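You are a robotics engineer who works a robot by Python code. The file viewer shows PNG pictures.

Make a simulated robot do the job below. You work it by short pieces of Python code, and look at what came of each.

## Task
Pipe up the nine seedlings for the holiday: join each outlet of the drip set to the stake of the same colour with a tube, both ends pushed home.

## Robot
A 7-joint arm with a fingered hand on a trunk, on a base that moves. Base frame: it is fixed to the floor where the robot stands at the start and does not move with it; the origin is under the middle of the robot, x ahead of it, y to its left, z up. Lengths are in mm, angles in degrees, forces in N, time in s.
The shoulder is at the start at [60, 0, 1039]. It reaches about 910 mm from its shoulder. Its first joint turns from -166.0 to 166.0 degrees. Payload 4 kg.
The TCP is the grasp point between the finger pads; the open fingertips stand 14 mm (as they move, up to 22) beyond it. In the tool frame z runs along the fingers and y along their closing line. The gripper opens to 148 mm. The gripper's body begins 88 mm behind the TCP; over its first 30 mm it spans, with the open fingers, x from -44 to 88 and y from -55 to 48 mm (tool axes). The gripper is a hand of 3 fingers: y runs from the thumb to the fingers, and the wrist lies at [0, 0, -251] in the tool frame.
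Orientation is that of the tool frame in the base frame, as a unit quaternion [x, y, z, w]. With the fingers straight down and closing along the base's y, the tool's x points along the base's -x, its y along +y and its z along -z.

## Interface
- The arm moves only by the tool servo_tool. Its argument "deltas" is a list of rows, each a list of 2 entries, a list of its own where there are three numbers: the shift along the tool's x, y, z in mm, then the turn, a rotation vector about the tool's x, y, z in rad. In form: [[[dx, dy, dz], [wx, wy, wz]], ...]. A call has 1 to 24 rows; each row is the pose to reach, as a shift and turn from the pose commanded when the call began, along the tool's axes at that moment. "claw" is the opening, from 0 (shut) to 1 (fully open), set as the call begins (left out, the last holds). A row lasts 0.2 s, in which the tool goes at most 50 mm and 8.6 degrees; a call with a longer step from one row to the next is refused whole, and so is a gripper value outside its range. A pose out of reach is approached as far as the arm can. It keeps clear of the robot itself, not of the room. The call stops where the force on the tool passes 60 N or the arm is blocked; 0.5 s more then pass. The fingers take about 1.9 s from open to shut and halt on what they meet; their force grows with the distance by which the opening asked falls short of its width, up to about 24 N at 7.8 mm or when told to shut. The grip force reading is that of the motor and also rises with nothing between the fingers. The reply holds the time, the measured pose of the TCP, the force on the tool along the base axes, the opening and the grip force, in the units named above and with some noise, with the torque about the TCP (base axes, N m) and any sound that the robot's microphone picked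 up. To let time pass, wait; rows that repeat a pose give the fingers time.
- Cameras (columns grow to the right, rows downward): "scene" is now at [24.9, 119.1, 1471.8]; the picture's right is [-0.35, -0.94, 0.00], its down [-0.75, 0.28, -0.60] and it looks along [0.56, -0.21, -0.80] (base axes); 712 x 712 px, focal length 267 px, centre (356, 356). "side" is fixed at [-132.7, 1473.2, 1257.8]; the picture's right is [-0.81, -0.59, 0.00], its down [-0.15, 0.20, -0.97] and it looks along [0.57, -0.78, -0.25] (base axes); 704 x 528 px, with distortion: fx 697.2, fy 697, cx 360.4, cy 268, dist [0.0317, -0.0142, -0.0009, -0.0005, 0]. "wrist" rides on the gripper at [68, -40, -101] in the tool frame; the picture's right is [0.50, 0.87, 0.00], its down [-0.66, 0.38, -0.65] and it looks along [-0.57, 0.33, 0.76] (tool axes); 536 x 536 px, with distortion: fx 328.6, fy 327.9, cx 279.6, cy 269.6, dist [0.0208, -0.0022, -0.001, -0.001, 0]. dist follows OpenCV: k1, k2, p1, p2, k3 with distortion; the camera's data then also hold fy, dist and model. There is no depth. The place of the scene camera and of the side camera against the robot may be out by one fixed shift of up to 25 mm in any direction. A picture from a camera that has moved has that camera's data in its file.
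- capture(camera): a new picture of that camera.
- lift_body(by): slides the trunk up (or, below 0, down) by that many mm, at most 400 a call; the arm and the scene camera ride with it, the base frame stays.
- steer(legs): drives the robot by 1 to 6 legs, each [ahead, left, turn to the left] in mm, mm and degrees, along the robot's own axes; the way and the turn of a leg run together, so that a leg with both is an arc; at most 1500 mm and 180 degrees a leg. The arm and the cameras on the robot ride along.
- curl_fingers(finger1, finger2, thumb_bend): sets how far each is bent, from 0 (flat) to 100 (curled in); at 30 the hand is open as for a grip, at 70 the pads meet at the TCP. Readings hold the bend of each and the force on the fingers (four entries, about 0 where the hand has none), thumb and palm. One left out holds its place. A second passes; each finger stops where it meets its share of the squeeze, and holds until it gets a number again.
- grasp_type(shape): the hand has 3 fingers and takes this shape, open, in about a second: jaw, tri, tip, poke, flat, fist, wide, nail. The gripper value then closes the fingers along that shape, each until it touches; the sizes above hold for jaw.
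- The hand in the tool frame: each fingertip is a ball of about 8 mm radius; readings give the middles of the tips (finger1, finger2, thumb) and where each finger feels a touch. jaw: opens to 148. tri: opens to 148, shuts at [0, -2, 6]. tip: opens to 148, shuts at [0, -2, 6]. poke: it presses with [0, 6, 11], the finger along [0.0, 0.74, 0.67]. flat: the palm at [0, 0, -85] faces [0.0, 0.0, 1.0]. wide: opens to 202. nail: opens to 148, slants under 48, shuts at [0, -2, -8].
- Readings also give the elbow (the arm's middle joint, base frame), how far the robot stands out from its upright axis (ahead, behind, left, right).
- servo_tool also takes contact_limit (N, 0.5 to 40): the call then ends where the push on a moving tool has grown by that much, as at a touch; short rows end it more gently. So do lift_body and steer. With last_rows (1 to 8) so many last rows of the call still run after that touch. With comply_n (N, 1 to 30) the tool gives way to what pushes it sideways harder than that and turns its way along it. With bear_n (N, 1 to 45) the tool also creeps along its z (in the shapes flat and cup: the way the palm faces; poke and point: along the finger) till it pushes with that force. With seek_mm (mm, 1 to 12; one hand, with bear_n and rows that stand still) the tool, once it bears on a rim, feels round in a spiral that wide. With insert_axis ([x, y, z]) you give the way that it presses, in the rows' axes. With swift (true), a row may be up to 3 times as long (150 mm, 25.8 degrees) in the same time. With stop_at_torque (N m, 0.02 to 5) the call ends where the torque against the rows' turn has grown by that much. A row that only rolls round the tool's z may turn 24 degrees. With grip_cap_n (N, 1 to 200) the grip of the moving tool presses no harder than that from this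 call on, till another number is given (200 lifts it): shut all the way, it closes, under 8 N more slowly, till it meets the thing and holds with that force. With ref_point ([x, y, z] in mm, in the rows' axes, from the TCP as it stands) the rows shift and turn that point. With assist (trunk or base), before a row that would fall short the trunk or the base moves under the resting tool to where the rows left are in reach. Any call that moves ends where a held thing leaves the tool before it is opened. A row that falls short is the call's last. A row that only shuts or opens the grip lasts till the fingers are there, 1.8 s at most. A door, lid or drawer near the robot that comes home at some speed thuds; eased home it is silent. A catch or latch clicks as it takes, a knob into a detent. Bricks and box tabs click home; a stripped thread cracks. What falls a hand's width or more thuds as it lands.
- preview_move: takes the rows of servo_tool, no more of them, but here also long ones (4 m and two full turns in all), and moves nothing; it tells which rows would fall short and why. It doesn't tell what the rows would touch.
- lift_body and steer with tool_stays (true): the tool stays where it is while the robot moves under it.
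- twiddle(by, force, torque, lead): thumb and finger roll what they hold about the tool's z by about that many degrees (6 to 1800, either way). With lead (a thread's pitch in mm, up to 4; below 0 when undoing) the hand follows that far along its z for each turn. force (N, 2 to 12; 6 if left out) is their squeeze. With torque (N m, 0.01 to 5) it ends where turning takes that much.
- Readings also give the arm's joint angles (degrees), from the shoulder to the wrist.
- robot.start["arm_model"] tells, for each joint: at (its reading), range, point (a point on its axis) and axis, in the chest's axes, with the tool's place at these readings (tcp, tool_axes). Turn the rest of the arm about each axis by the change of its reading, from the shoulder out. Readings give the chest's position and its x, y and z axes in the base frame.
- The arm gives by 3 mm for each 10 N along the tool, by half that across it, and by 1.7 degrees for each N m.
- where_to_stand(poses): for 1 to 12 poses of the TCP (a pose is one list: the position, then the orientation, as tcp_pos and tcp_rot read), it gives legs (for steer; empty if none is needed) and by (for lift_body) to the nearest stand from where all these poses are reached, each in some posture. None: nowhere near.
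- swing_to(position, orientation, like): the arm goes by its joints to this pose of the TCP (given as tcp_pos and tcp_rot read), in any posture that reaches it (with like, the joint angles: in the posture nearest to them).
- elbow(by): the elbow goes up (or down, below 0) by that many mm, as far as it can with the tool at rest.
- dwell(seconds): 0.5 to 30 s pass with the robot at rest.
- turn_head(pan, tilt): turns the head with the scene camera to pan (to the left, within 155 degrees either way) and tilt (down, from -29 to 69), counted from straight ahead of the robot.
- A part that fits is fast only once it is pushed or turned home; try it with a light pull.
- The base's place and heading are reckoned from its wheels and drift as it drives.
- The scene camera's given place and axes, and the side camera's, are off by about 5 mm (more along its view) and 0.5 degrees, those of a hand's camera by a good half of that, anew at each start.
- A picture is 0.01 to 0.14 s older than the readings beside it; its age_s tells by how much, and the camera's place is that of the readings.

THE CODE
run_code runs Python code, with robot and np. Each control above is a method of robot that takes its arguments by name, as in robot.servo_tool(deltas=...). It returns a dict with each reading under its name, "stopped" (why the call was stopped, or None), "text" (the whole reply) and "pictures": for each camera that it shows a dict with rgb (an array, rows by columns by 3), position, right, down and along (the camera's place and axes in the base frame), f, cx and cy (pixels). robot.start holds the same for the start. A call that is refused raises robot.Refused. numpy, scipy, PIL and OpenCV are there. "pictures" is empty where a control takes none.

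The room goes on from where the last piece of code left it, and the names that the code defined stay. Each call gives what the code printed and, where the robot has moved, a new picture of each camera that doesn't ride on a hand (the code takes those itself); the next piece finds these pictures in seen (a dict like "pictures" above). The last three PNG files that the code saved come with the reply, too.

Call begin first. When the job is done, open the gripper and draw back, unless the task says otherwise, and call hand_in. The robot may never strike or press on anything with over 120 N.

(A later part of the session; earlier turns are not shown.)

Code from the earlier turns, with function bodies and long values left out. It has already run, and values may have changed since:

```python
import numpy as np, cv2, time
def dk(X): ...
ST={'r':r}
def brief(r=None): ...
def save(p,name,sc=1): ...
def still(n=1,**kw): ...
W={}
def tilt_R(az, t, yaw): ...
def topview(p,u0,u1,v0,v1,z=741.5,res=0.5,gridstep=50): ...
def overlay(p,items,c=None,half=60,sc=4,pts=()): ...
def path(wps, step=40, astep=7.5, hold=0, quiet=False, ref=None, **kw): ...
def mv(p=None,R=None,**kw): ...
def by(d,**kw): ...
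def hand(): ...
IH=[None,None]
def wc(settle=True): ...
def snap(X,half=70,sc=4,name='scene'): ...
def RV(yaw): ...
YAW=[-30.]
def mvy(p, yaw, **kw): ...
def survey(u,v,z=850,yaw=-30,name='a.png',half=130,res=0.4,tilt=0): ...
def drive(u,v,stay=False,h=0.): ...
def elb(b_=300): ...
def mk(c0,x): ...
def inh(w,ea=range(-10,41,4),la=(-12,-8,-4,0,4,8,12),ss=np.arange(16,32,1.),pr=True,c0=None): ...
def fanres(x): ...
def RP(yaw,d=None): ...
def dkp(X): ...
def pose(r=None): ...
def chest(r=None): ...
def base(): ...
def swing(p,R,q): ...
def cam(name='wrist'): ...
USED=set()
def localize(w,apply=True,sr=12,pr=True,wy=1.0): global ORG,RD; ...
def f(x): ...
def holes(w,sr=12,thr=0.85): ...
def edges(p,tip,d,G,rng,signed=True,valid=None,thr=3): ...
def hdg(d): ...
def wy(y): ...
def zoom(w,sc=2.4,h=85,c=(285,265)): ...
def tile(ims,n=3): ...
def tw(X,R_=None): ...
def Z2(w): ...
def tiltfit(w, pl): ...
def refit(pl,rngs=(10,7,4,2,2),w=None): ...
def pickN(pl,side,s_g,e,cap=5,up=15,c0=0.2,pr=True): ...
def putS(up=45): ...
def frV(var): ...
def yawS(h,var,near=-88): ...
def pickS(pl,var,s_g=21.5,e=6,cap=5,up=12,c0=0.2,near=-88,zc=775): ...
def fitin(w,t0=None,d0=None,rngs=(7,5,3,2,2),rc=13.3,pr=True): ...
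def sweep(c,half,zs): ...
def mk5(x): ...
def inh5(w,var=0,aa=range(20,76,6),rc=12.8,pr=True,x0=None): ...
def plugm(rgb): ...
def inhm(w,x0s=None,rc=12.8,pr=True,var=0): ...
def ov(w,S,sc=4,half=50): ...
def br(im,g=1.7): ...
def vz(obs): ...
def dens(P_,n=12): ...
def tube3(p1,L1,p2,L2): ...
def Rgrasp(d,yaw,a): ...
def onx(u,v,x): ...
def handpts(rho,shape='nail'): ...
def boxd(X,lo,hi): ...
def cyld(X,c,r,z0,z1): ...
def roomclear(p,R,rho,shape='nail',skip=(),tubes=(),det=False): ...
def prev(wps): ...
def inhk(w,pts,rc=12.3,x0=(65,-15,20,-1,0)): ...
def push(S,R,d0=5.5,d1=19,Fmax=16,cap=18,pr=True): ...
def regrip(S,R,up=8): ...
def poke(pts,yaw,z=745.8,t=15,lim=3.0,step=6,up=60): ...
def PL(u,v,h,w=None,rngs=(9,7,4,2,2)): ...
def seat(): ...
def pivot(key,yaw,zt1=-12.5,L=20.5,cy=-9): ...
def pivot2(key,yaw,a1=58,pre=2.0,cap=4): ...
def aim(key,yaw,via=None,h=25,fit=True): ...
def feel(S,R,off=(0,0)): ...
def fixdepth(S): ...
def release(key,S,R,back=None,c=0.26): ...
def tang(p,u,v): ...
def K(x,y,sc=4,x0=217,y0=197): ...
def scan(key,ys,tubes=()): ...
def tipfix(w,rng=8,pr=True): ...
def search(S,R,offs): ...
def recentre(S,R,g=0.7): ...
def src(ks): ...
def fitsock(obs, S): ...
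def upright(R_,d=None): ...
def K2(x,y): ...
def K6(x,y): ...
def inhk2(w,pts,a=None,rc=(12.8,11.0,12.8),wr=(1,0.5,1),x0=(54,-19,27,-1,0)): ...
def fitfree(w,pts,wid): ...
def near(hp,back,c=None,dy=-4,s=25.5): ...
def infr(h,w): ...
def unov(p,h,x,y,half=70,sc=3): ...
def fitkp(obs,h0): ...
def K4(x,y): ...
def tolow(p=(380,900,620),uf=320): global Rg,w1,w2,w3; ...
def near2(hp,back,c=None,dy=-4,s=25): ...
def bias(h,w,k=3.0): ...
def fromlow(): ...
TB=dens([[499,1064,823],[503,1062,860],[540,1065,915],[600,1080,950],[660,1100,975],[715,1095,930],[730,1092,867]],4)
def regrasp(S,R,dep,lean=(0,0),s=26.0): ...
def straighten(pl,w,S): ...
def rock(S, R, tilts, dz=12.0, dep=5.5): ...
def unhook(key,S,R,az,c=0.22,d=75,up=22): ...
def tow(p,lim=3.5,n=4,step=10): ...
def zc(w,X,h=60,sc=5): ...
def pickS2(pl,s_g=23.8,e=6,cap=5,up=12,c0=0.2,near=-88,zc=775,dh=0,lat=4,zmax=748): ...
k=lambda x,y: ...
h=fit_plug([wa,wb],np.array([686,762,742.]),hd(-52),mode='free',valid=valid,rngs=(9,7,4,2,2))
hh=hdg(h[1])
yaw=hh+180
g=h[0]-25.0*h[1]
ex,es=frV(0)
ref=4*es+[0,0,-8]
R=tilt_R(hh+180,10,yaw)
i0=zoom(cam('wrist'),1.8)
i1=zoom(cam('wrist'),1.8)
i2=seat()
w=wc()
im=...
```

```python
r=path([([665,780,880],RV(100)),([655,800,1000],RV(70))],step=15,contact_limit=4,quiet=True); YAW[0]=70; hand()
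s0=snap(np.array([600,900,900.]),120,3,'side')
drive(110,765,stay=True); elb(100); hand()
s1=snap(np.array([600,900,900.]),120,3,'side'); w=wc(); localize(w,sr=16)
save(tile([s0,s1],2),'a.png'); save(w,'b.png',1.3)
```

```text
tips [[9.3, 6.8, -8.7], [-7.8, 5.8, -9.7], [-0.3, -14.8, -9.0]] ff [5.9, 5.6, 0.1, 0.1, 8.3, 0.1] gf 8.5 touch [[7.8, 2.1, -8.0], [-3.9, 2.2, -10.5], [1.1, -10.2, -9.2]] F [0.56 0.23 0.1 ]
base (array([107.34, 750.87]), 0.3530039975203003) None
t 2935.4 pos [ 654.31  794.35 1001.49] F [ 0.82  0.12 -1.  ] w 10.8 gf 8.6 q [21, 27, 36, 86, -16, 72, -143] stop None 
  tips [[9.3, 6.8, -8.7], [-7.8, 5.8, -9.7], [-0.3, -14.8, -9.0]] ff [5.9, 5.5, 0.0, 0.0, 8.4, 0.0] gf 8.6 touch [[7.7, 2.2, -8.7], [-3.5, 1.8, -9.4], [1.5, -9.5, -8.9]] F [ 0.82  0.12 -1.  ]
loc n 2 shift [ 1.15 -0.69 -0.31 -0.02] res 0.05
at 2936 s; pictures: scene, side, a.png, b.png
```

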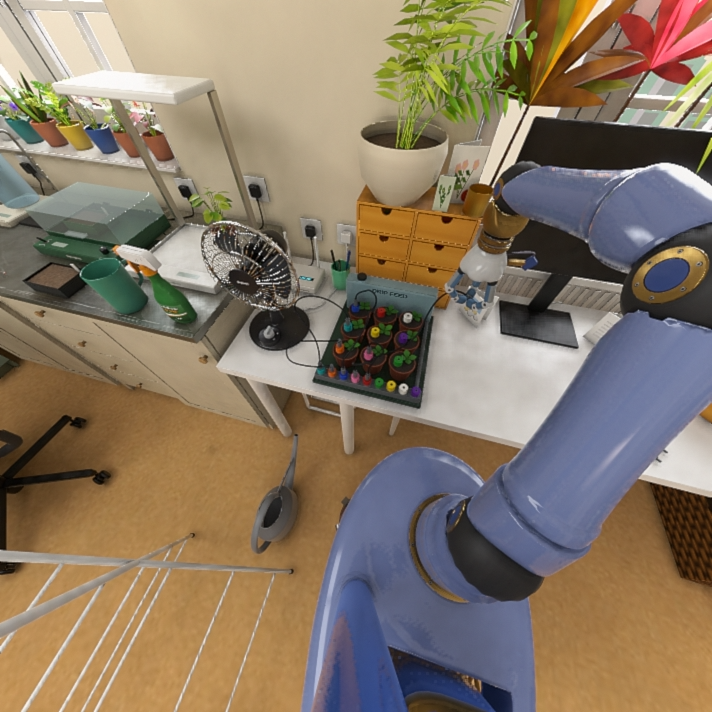

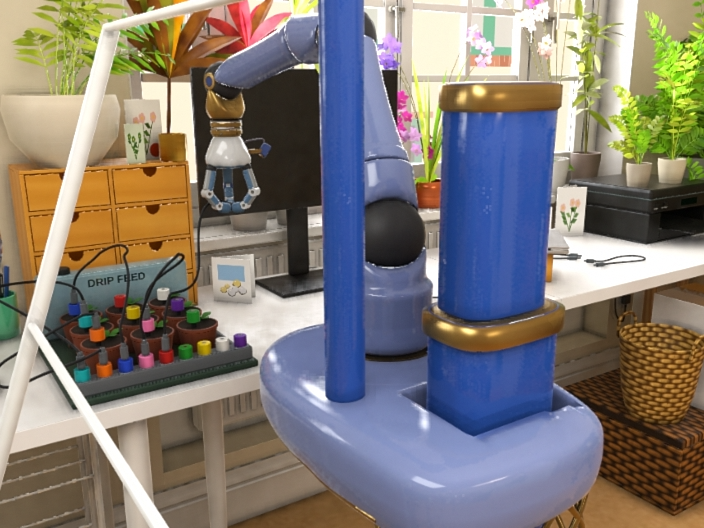

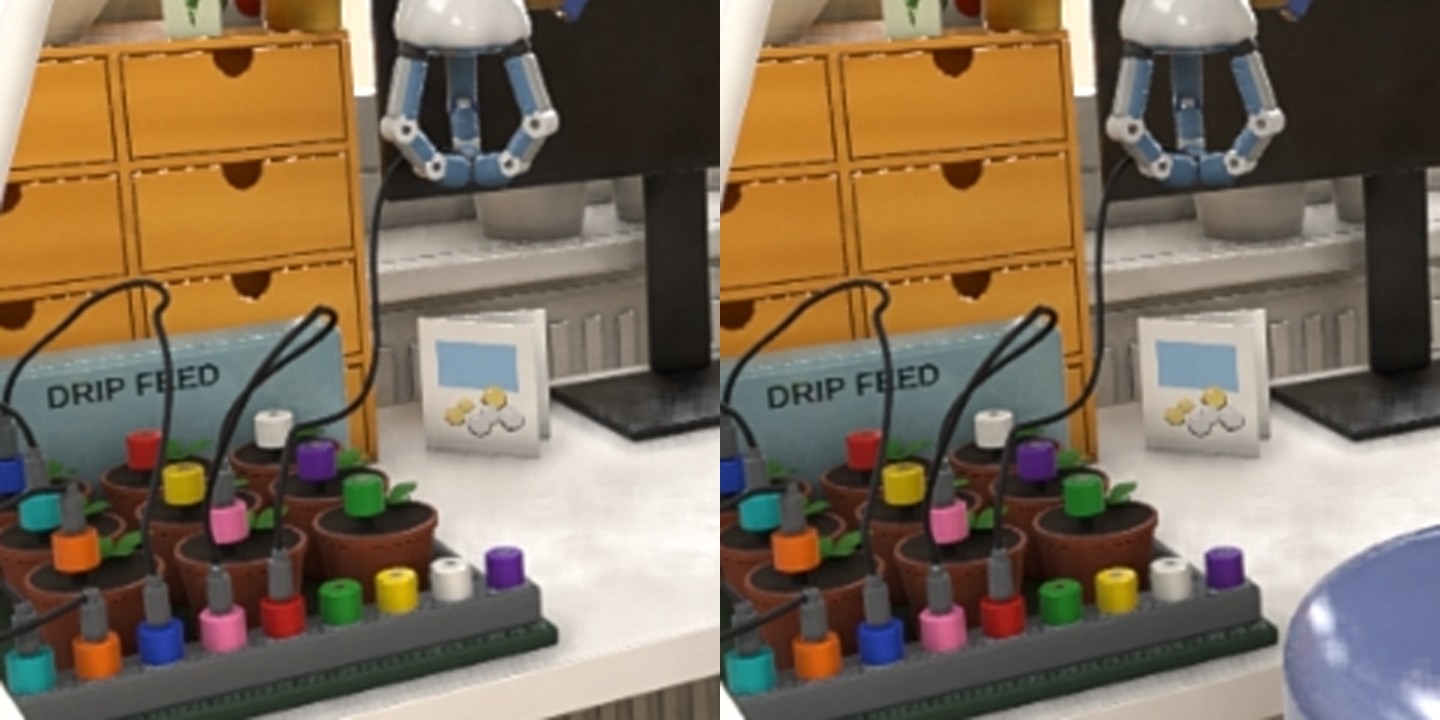

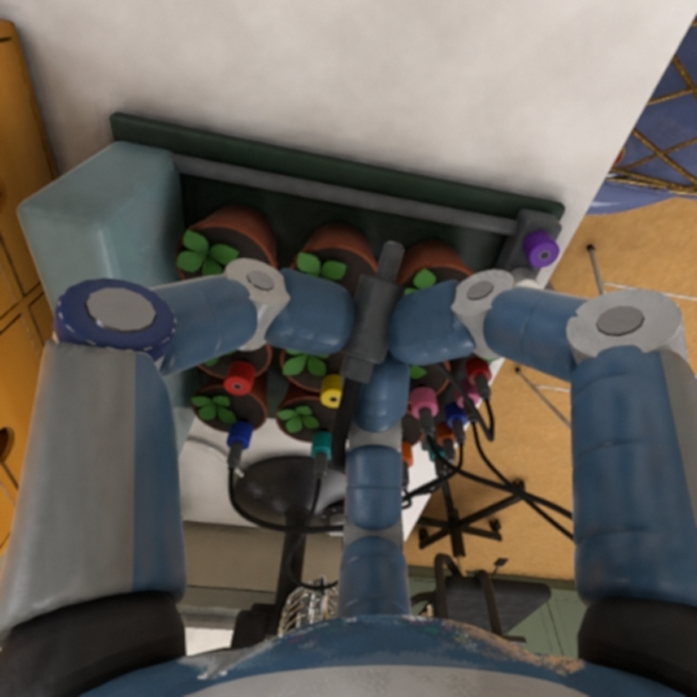

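```python
R=RP(55); YAW[0]=55
r=path([([700,930,960],R),([725,995,900],R)],ref=IH[0],step=18,contact_limit=4)
w=wc(); localize(w); hand()
save(snap(np.array([640,980,900.]),120,3,'side'),'a.png'); save(w,'b.png',1.3); save(br(zoom(w,4,75,(285,245)),1.5),'c.png')
```

```text
t 2946.1 pos [ 725.08 1004.83  923.5 ] F [ 0.66  0.49 -0.1 ] w 10.6 gf 7.9 q [30, 49, 56, 101, 11, 15, -151] stop None 
loc n 1 shift [1.04 0.97 0.   0.  ] res 0.0
  tips [[8.3, 7.1, -9.6], [-6.9, 6.3, -9.9], [-0.4, -14.2, -8.4]] ff [5.8, 5.2, 0.0, 0.0, 8.6, 0.1] gf 8.8 touch [[6.9, 2.2, -9.4], [-4.3, 2.1, -9.9], [0.5, -9.6, -9.7]] F [0.28 0.11 0.3 ]
at 2947 s; pictures: scene, side, a.png, b.png, c.png
```

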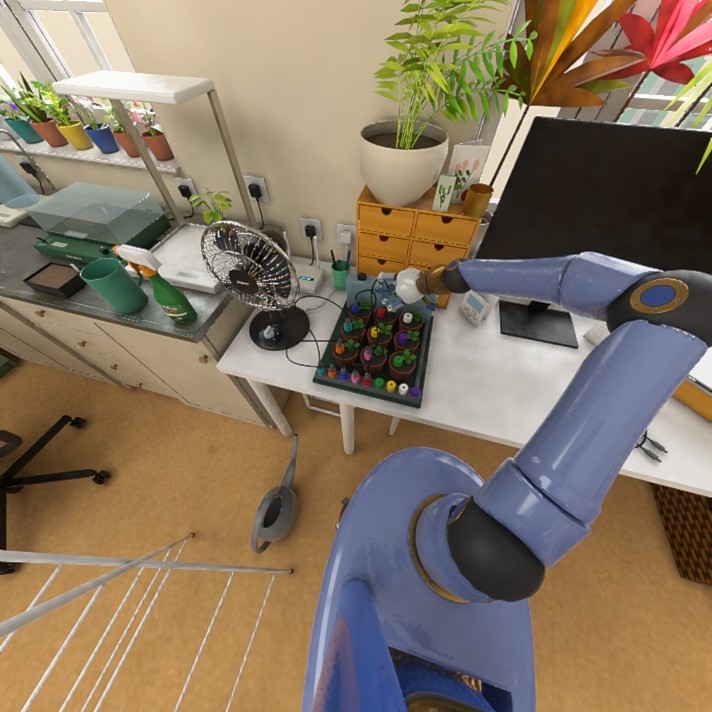

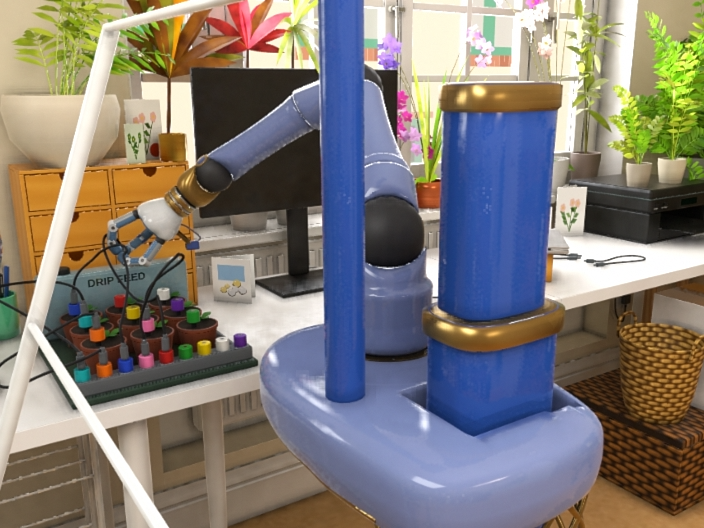

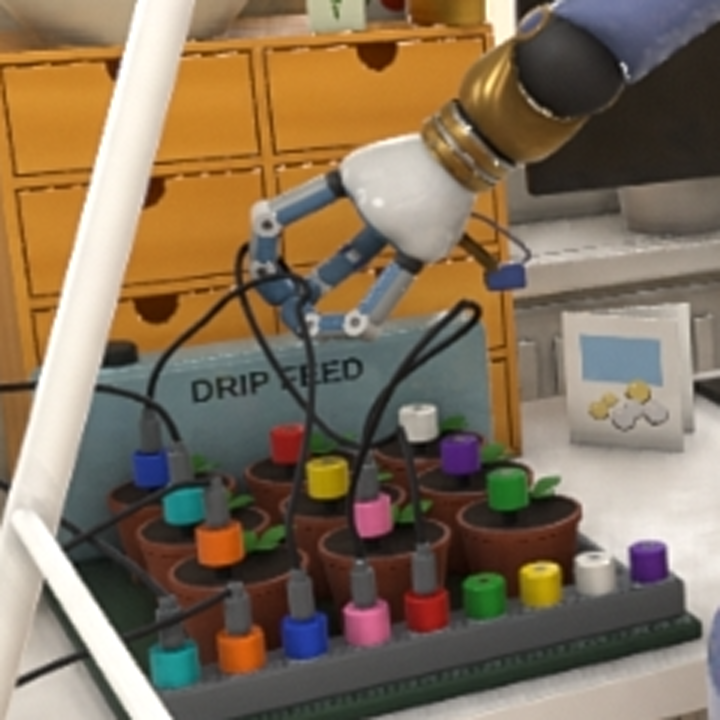

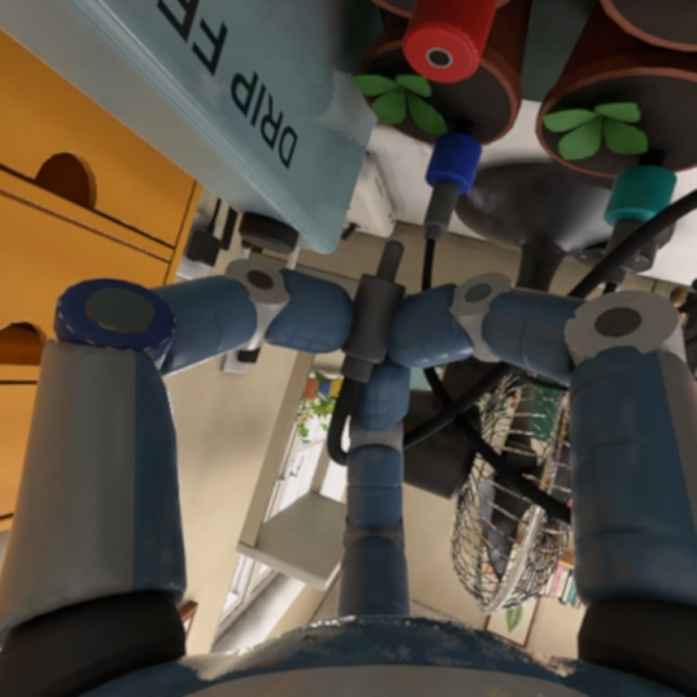

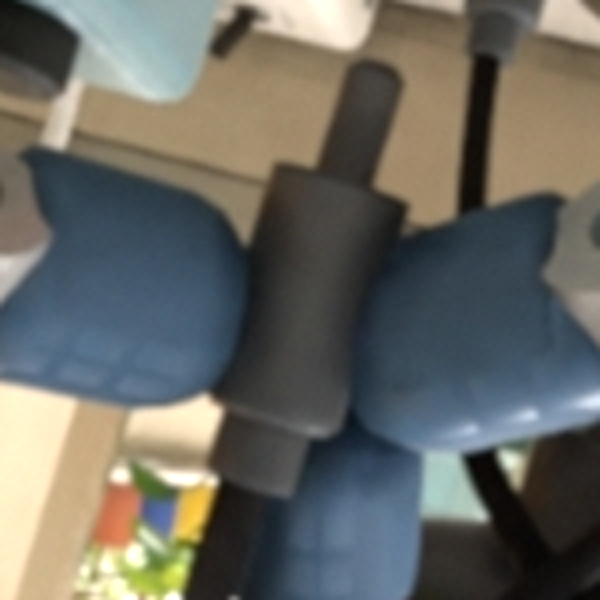

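```python
im0=inhk2(w,[(0.5,K4(375,71)),(10.8,K4(341,183)),(32.3,K4(277,414)),(38.6,K4(257,478))],a=None,rc=(12,11.5,11.5),wr=(1,1,1),x0=(38,-7,28,-4,-2))
S,R,im=aim('s_red',55,h=20)
e,im2=feel(S,R)
save(np.hstack([im,im2]),'a.png')
```

```text
inhand tip [23.94 -7.34  7.72] d [ 0.75 -0.12  0.64] x [40.13 -9.37 29.43 -3.35 -3.59] res [-0.2  0.1  0.4 -0.3 -0.1 -0.4  0.   0.6 -0.2 -0.2 -0.5  0. ] s [24.8 36.3 27.9] r [11.8 11.3 11. ] dist 121.8
clear (19.2, 'tank', 34)
loc n 1 shift [0.02 0.44 0.   0.  ] res 0.0
loc n 1 shift [-1.36 -1.02 -0.   -0.  ] res 0.0
  tips [[8.3, 7.1, -9.6], [-6.9, 6.3, -9.9], [-0.4, -14.2, -8.4]] ff [5.9, 5.2, 0.0, 0.0, 8.5, 0.1] gf 8.5 touch [[6.8, 2.1, -9.0], [-4.9, 1.3, -10.3], [1.2, -10.5, -8.9]] F [-0.23  0.56 -0.8 ]
t 2953.2 pos [ 731.85 1017.68  860.1 ] F [ 0.67 -0.05  0.3 ] w 9.5 gf 12.3 q [26, 58, 53, 98, 7, 12, -152] stop stopped in row 11: the force on the tool changed by as much as was asked; the commanded pose now lies on the row's line, as far along as the tool got 
tip [ 0.47  1.32 -2.59] F [ 0.67 -0.05  0.3 ]
at 2954 s; pictures: scene, side, a.png
```

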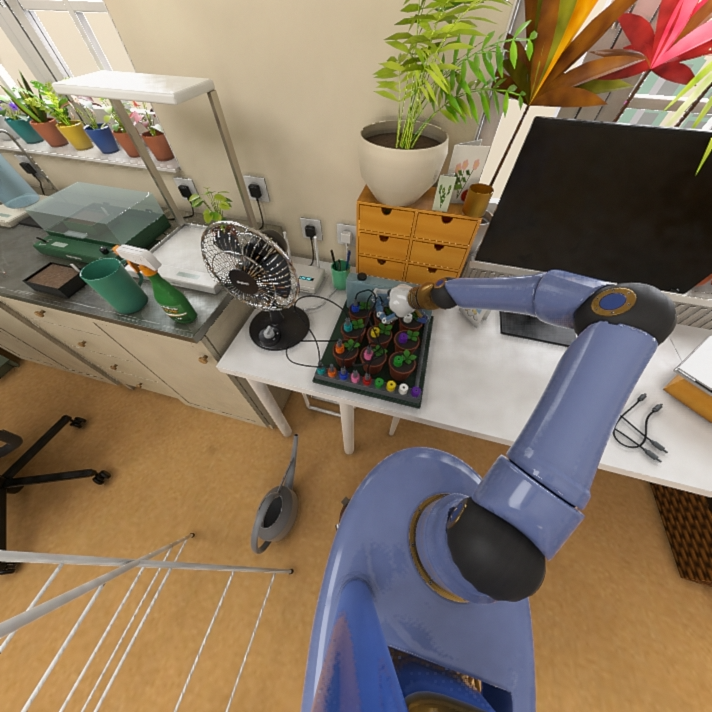

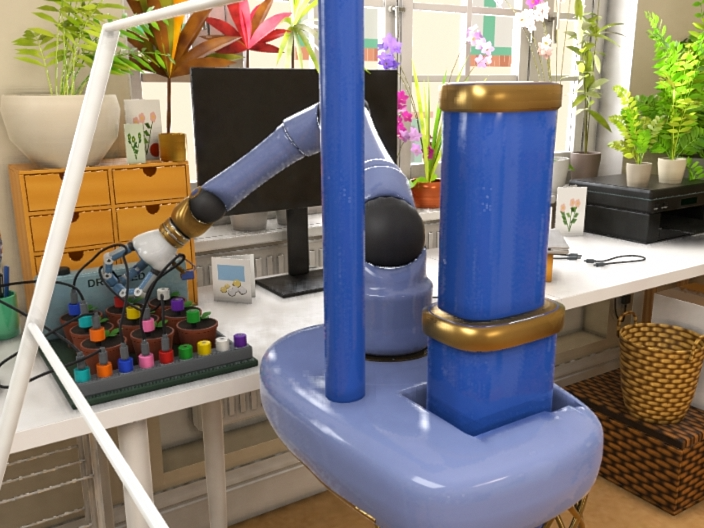

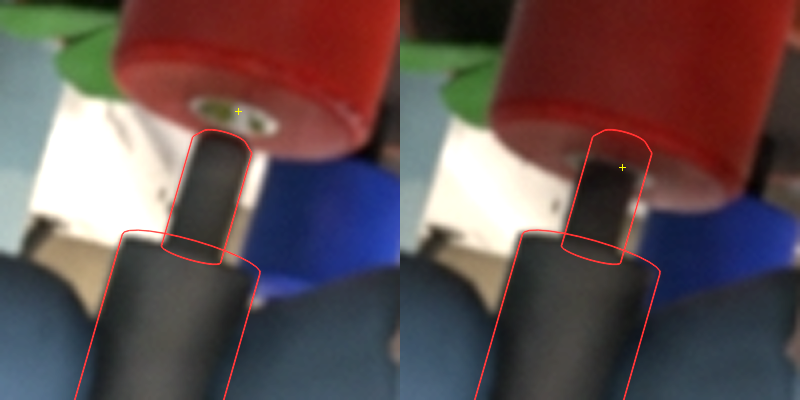

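```python
recentre(S,R)
ok=push(S,R)
w=wc(); save(br(zoom(w,4,75,(285,245)),1.6),'a.png')
```

```text
['heard: snap']
snap [(5.5, -4.1, 2.8), (7.0, -5.7, 5.7), (8.5, -5.4, 7.2), (10.0, -7.3, 8.7), (11.5, -7.8, 9.7), (13.0, -9.3, 8.6), (14.5, -10.3, 9.3)] F [0.02 1.52 9.3 ]
  tips [[7.1, 7.0, -10.5], [-6.3, 5.1, -10.0], [0.2, -13.9, -7.2]] ff [15.4, 18.4, 0.0, 0.1, 18.4, 0.0] gf 18.1 touch [[4.6, 3.0, -9.2], [-1.4, 3.3, -9.7], [0.9, -9.5, -8.9]] F [0.02 1.52 9.3 ]
at 2960 s; pictures: scene, side, a.png
```

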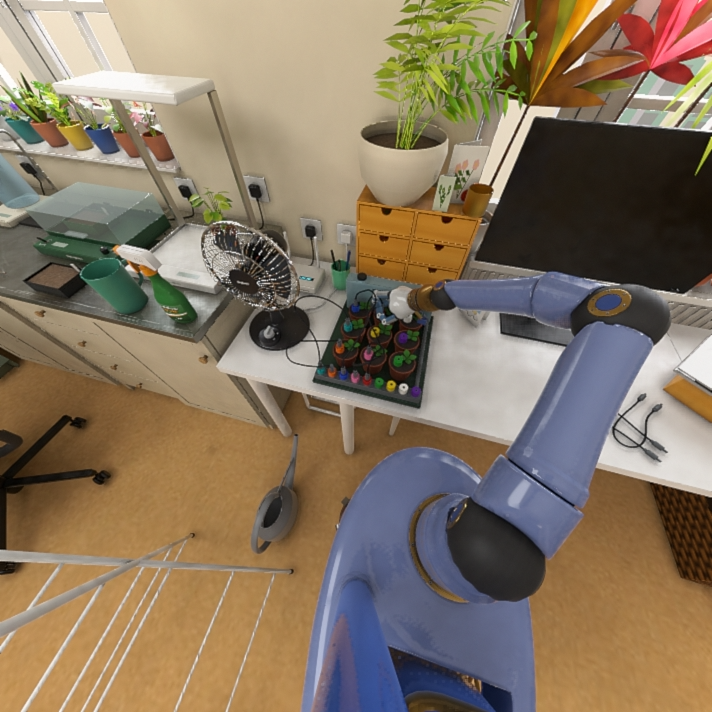

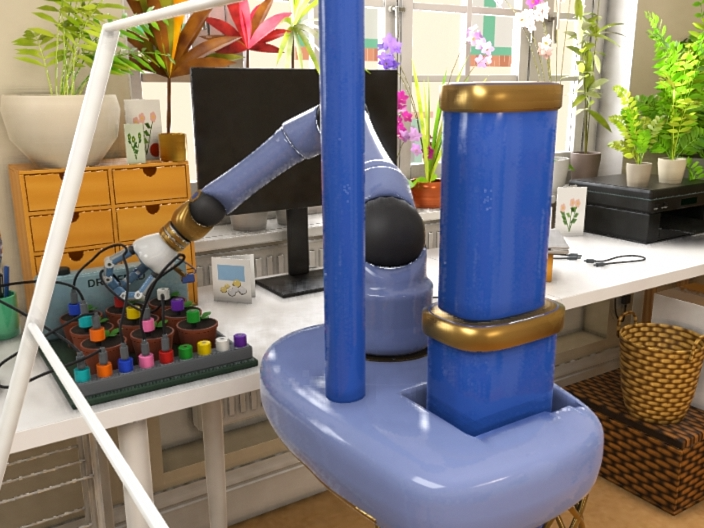

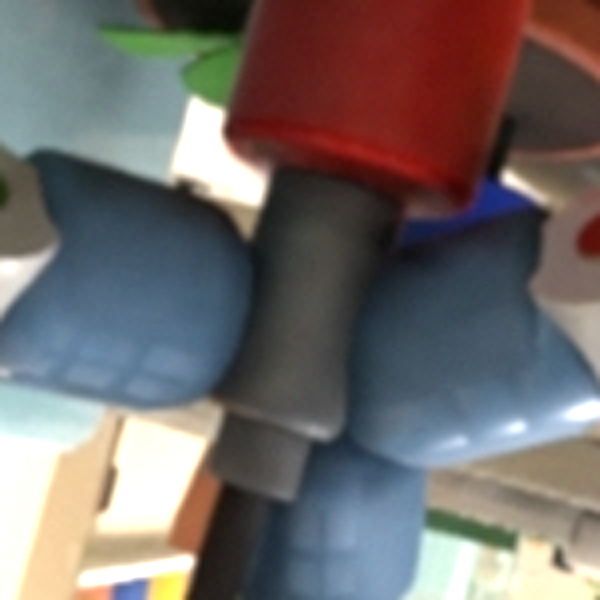

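```python
r=mv(S+[0,0,-15.8],R,ref=IH[0],step=1.5,hold=1,quiet=True); print(dk(r['contact_force']))
unhook('s_red',S,R,240); hand(); print(pose()[0])
```

```text
[-0.55  1.07  9.  ]
  tips [[21.3, 11.6, -8.1], [-22.0, 12.7, -7.8], [-0.4, -24.7, -8.1]] ff [0.1, 0.0, 0.0, 0.1, 0.0, 0.1] gf 0.1 touch None F [-0.09 -0.04 -0.2 ]
[673.39 917.67 962.9 ]
at 2972 s; pictures: scene, side, a.png, b.png
```

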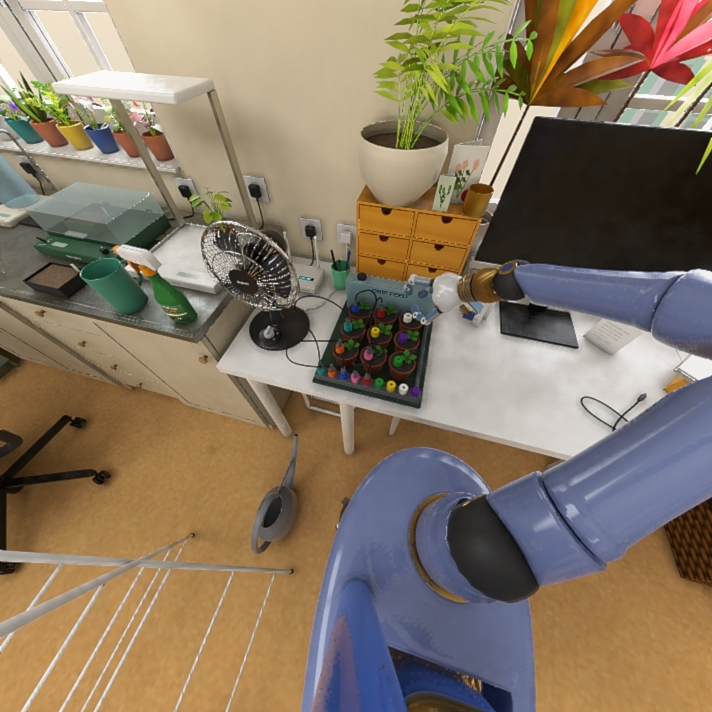

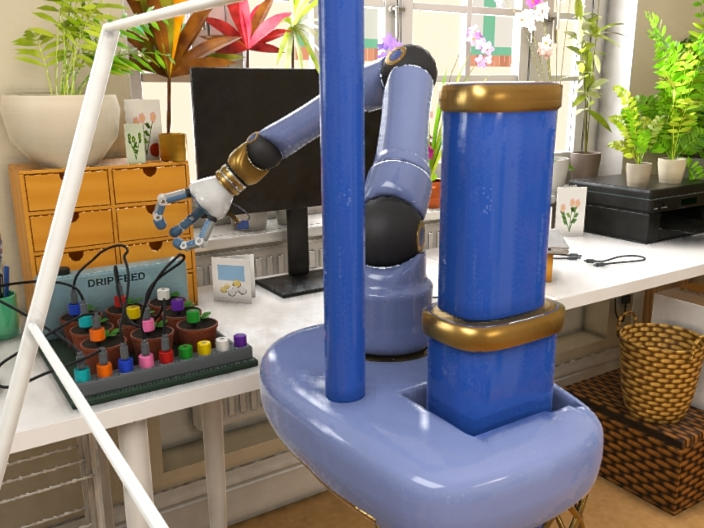

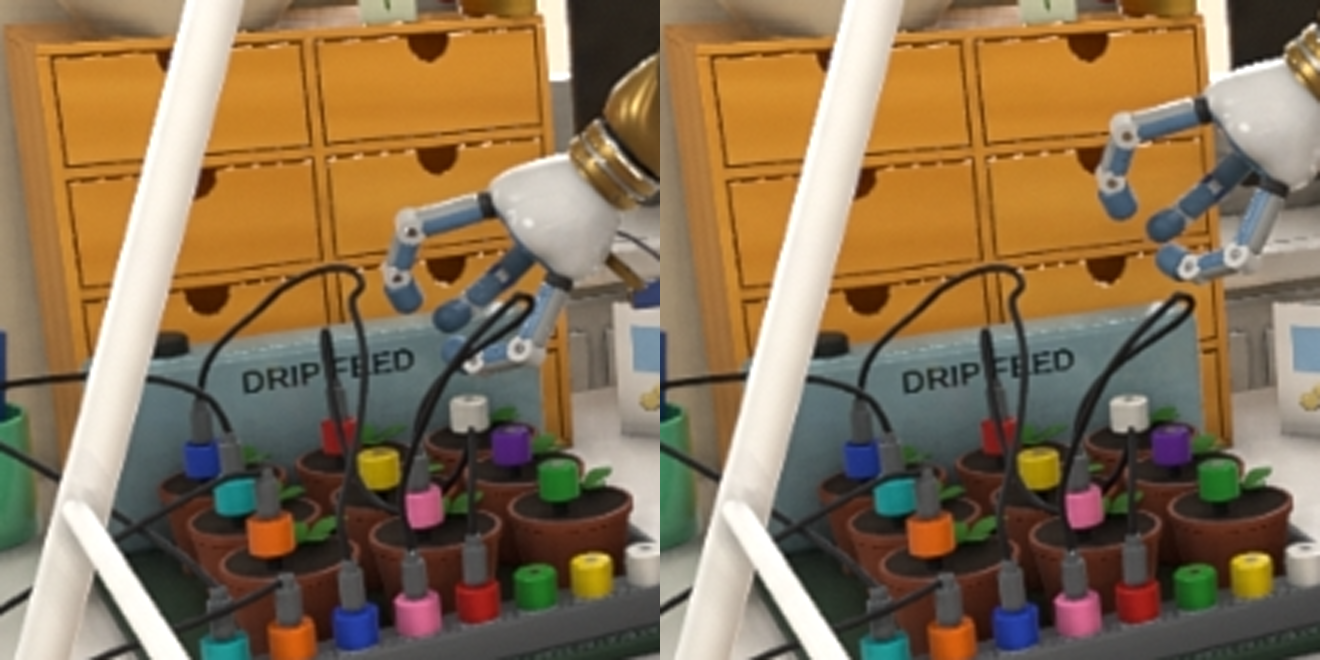

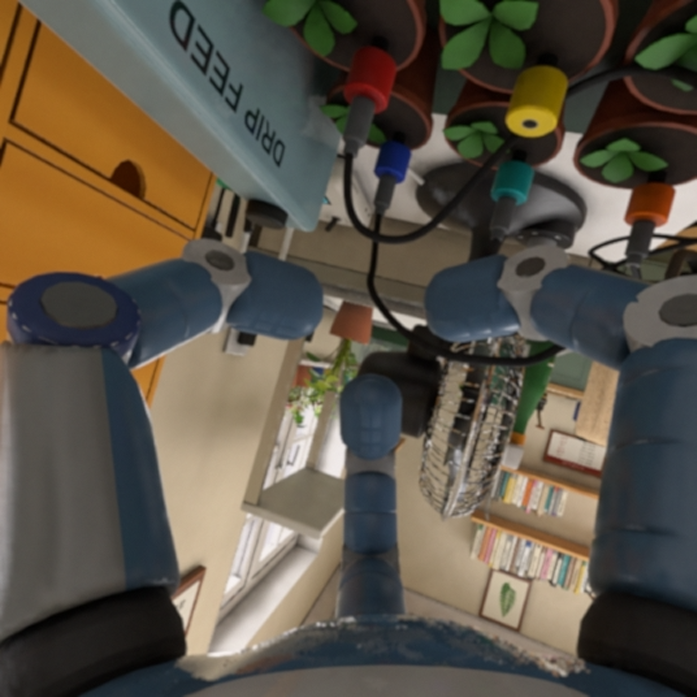

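```python
print(USED)
U0=set(USED)
def whatif(key,extra,ys):
    USED.clear(); USED.update(U0|set(extra)); print(key,extra); scan(key,ys,tubes=[TB]); USED.clear(); USED.update(U0)
whatif('o_green',['o_yellow','o_white','o_purple','s_yellow','s_white','s_purple'],[-20,-10,0,10,20,30])
whatif('o_yellow',[],[-20,0,20,40,60,80])
whatif('s_yellow',['o_yellow'],[20,40,55,70,85,100,120])
whatif('s_yellow',['o_yellow','s_green','o_green'],[20,40,55,70,85,100,120])
whatif('s_white',['s_yellow'],[0,20,40,55,70,85])
whatif('s_white',['s_yellow','s_green'],[0,20,40,55,70,85])
whatif('s_purple',['s_yellow','s_white','s_green'],[20,40,55,70,85,100])
whatif('s_green',['s_yellow','s_white','s_purple','o_green','o_yellow','o_white','o_purple'],[20,40,55,70,85,100,120])
```

```text
{'o_blue', 'o_pink', 's_pink', 's_teal', 'o_red', 's_orange', 's_red', 'o_orange', 's_blue', 'o_teal'}
o_green ['o_yellow', 'o_white', 'o_purple', 's_yellow', 's_white', 's_purple']
[(-20, -5.9, 'plugo_yellow', 30, -9.0), (-10, -11.0, 'plugo_yellow', 30, -13.3), (0, -13.5, 'plugo_yellow', 31, -10.6), (10, -12.6, 'plugo_yellow', 31, -6.9), (20, -6.8, 'plugo_yellow', 31, -12.5), (30, -5.7, 'plugo_white', 35, -8.9)]
o_yellow []
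[(-20, -4.6, 'o_green', 4, -8.9), (0, 3.0, 'o_green', 4, -0.3), (20, 8.1, 'o_white', 30, 6.0), (40, -0.9, 'pots_green', 30, -5.2), (60, -4.0, 'pots_green', 30, -5.7), (80, -4.0, 'pots_green', 30, -6.2)]
s_yellow ['o_yellow']
[(20, -2.7, 'plugs_pink', 11, -5.2), (40, 9.2, 's_pink', 8, 0.7), (55, 20.0, 's_pink', 8, 15.3), (70, 17.6, 's_purple', 52, 16.7), (85, 22.3, 'plugs_red', 34, 16.9), (100, 11.4, 's_white', 52, 5.6), (120, 5.5, 's_white', 52, -4.0)]
s_yellow ['o_yellow', 's_green', 'o_green']
[(20, -15.4, 'plugs_green', 52, -15.4), (40, 9.2, 's_pink', 8, 0.7), (55, 20.0, 's_pink', 8, 15.3), (70, 17.6, 's_purple', 52, 16.7), (85, 22.3, 'plugs_red', 34, 16.9), (100, 11.4, 's_white', 52, 5.6), (120, 5.5, 's_white', 52, -4.0)]
s_white ['s_yellow']
[(0, 20.9, 's_purple', 9, 17.9), (20, 9.0, 's_purple', 8, -0.7), (40, 9.6, 's_purple', 8, 1.1), (55, 18.4, 'tank', 34, 13.9), (70, 7.6, 'tank', 34, 1.7), (85, -0.1, 'tank', 34, -7.0)]
s_white ['s_yellow', 's_green']
[(0, 20.9, 's_purple', 9, 17.9), (20, 9.0, 's_purple', 8, -0.7), (40, 9.6, 's_purple', 8, 1.1), (55, 18.4, 'tank', 34, 13.9), (70, 7.6, 'tank', 34, 1.7), (85, -0.1, 'tank', 34, -7.0)]
s_purple ['s_yellow', 's_white', 's_green']
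[(20, -2.9, 'plugs_green', 11, -5.4), (40, 9.0, 's_green', 8, 0.5), (55, 19.8, 's_green', 8, 15.1), (70, 26.3, 'pots_purple', 5, 16.7), (85, 22.5, 'plugs_white', 34, 16.9), (100, 12.4, 'plugs_white', 34, 5.7)]
s_green ['s_yellow', 's_white', 's_purple', 'o_green', 'o_yellow', 'o_white', 'o_purple']
[(20, 1.2, 'plugo_yellow', 8, -3.9), (40, 2.6, 'plugo_yellow', 7, -6.5), (55, 1.4, 'plugo_white', 8, -4.4), (70, 4.5, 'plugo_white', 8, -2.7), (85, 15.2, 'plugo_white', 7, 7.0), (100, 11.9, 'plugs_purple', 34, 5.4), (120, 9.8, 'plugs_purple', 35, 4.7)]
at 2972 s; pictures: none, as the robot has not moved
```

```python
r=mv([640,820,980],RV(30),step=25,quiet=True); YAW[0]=30
r=mvy([560,700,950],-30,step=30,quiet=True); elb(150)
drive(80,380); 
survey(600,260,900,-60,half=170,res=0.45); brief(ST['r'])
```

```text
t 2977.3 pos [560.93 701.74 950.8 ] F [-0.05 -0.67  0.1 ] w 33.6 gf 0.0 q [27, 13, 22, 112, -6, 56, -62] stop None 
base (array([ 80.82, 379.03]), 0.7695213646099432) None
t 2983.9 pos [534.32 297.29 900.  ] F [ 0.47 -0.35 -0.3 ] w 117.4 gf 0.1 q [25, 18, 15, 114, -6, 48, -37] stop None
at 2984 s; pictures: scene, side, a.png
```

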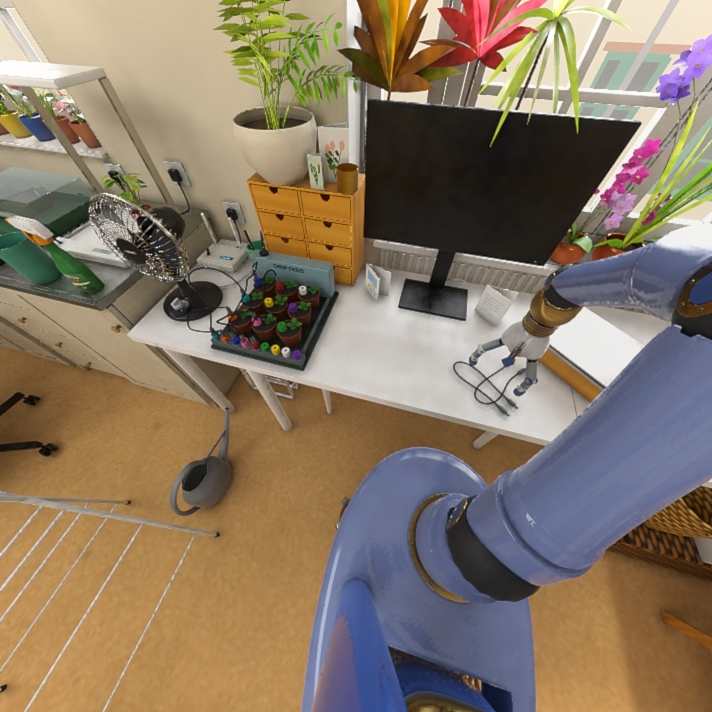

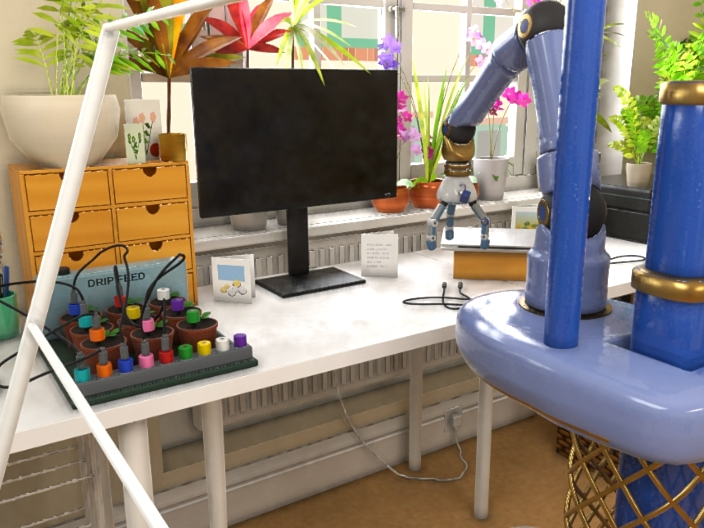

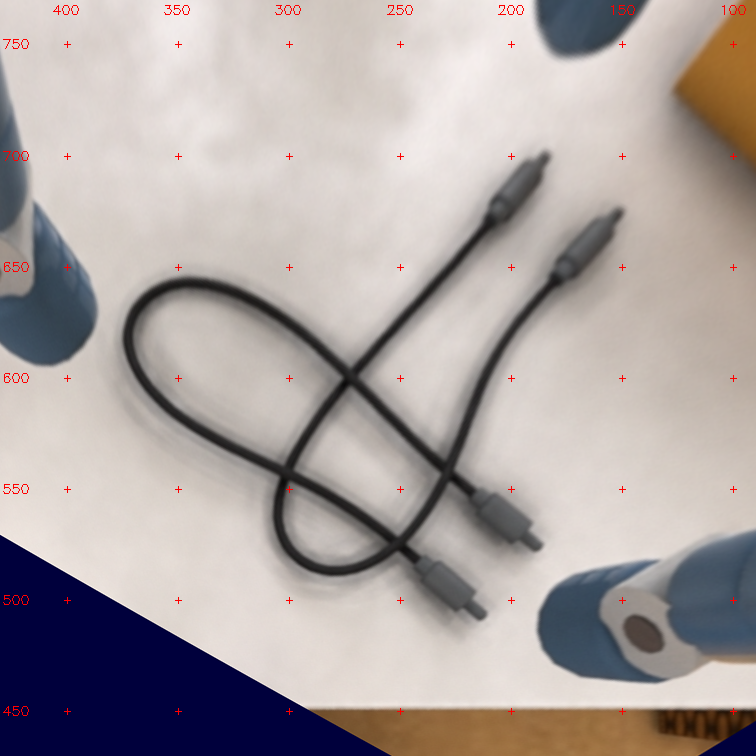

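```python
survey(560,255,810,-60,half=85,res=0.2); wa=W['a']; save(br(topview(wa,475,645,170,340,res=0.2,z=741),2.2),'a.png')
mvy([575,262,800],20,quiet=True); wb=wc(); save(br(wb['rgb'],1.8),'b.png',1.6)
```

```text
at 2989 s; pictures: scene, side, a.png, b.png
```

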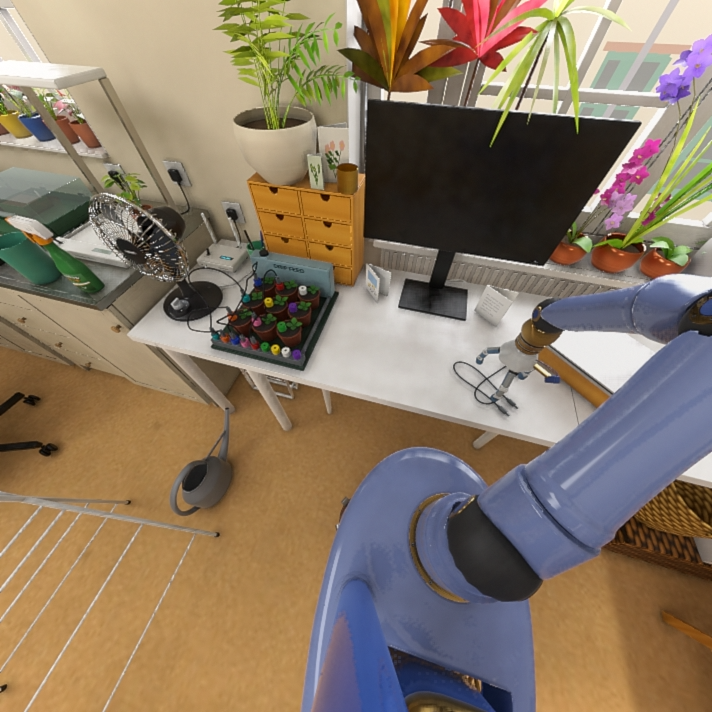

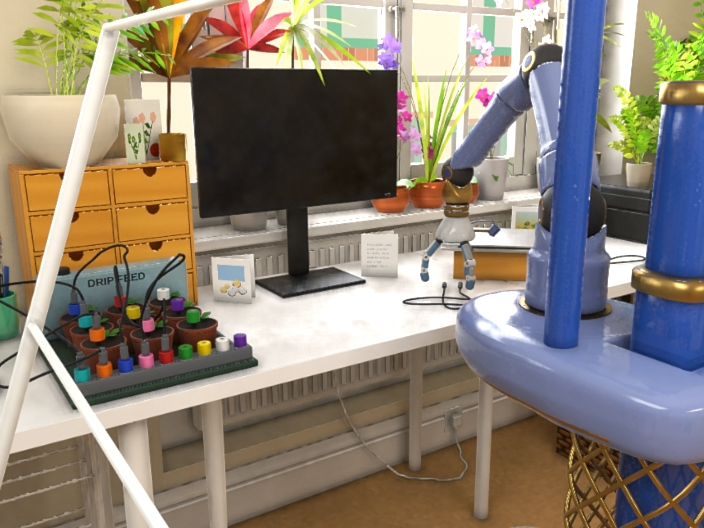

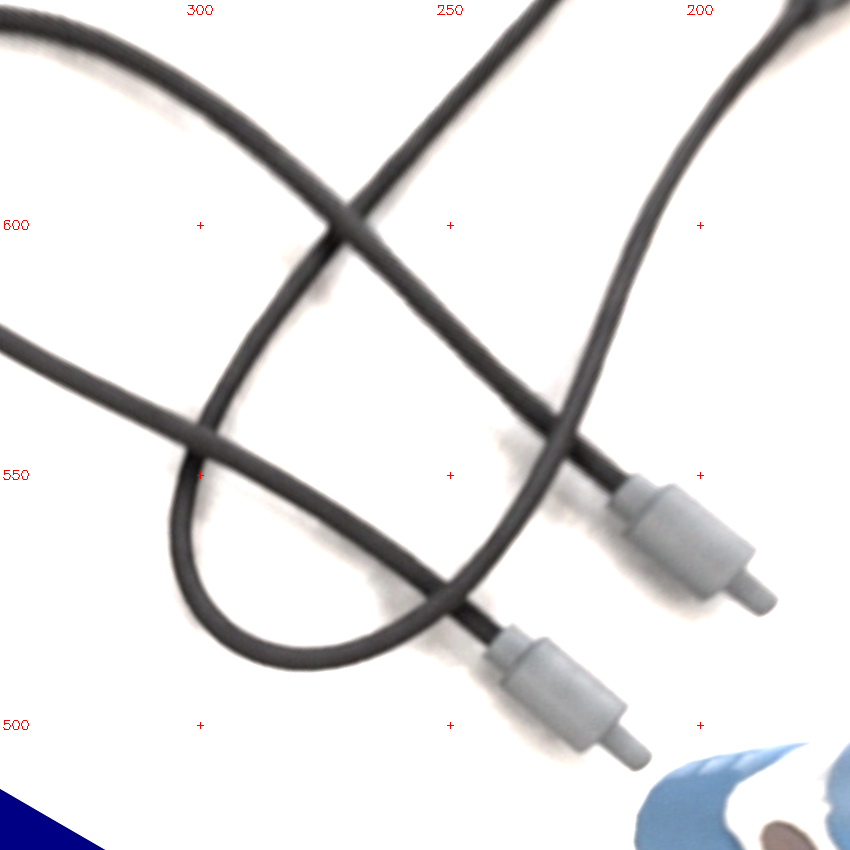

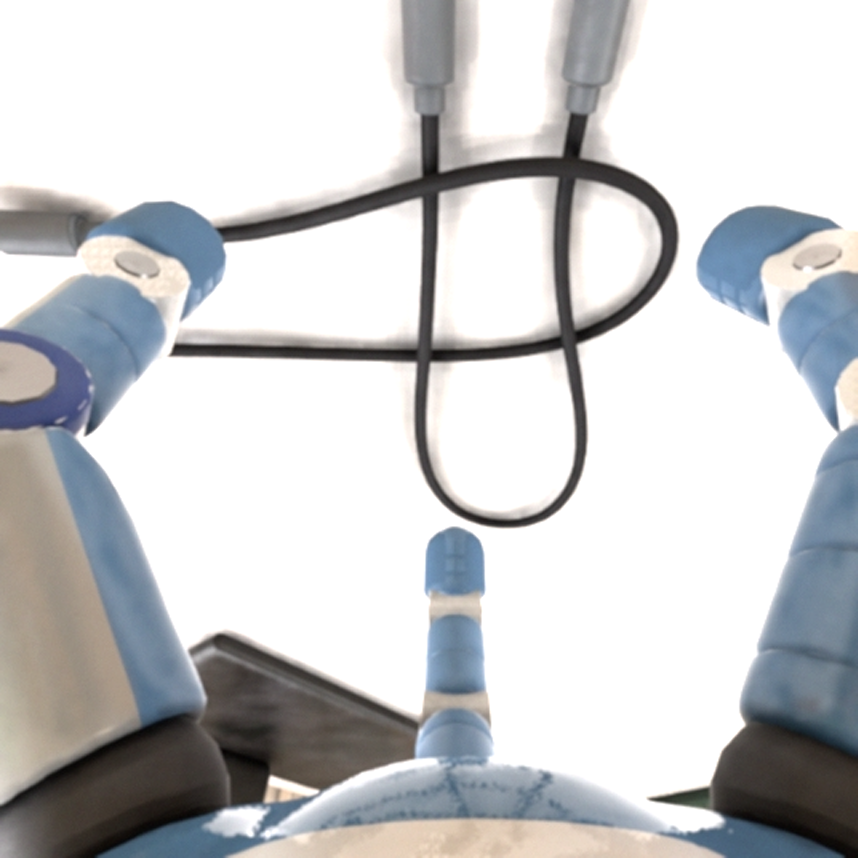

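```python
mvy([540,200,930],-110,quiet=True,step=30); wa=wc()
mvy([500,60,960],-60,quiet=True,step=30); wb=wc()
save(tile([wa['rgb'],wb['rgb']],2),'a.png',1.3); save(topview(wb,400,900,-400,250,res=0.9,z=736),'b.png')
```

```text
at 2996 s; pictures: scene, side, a.png, b.png
```

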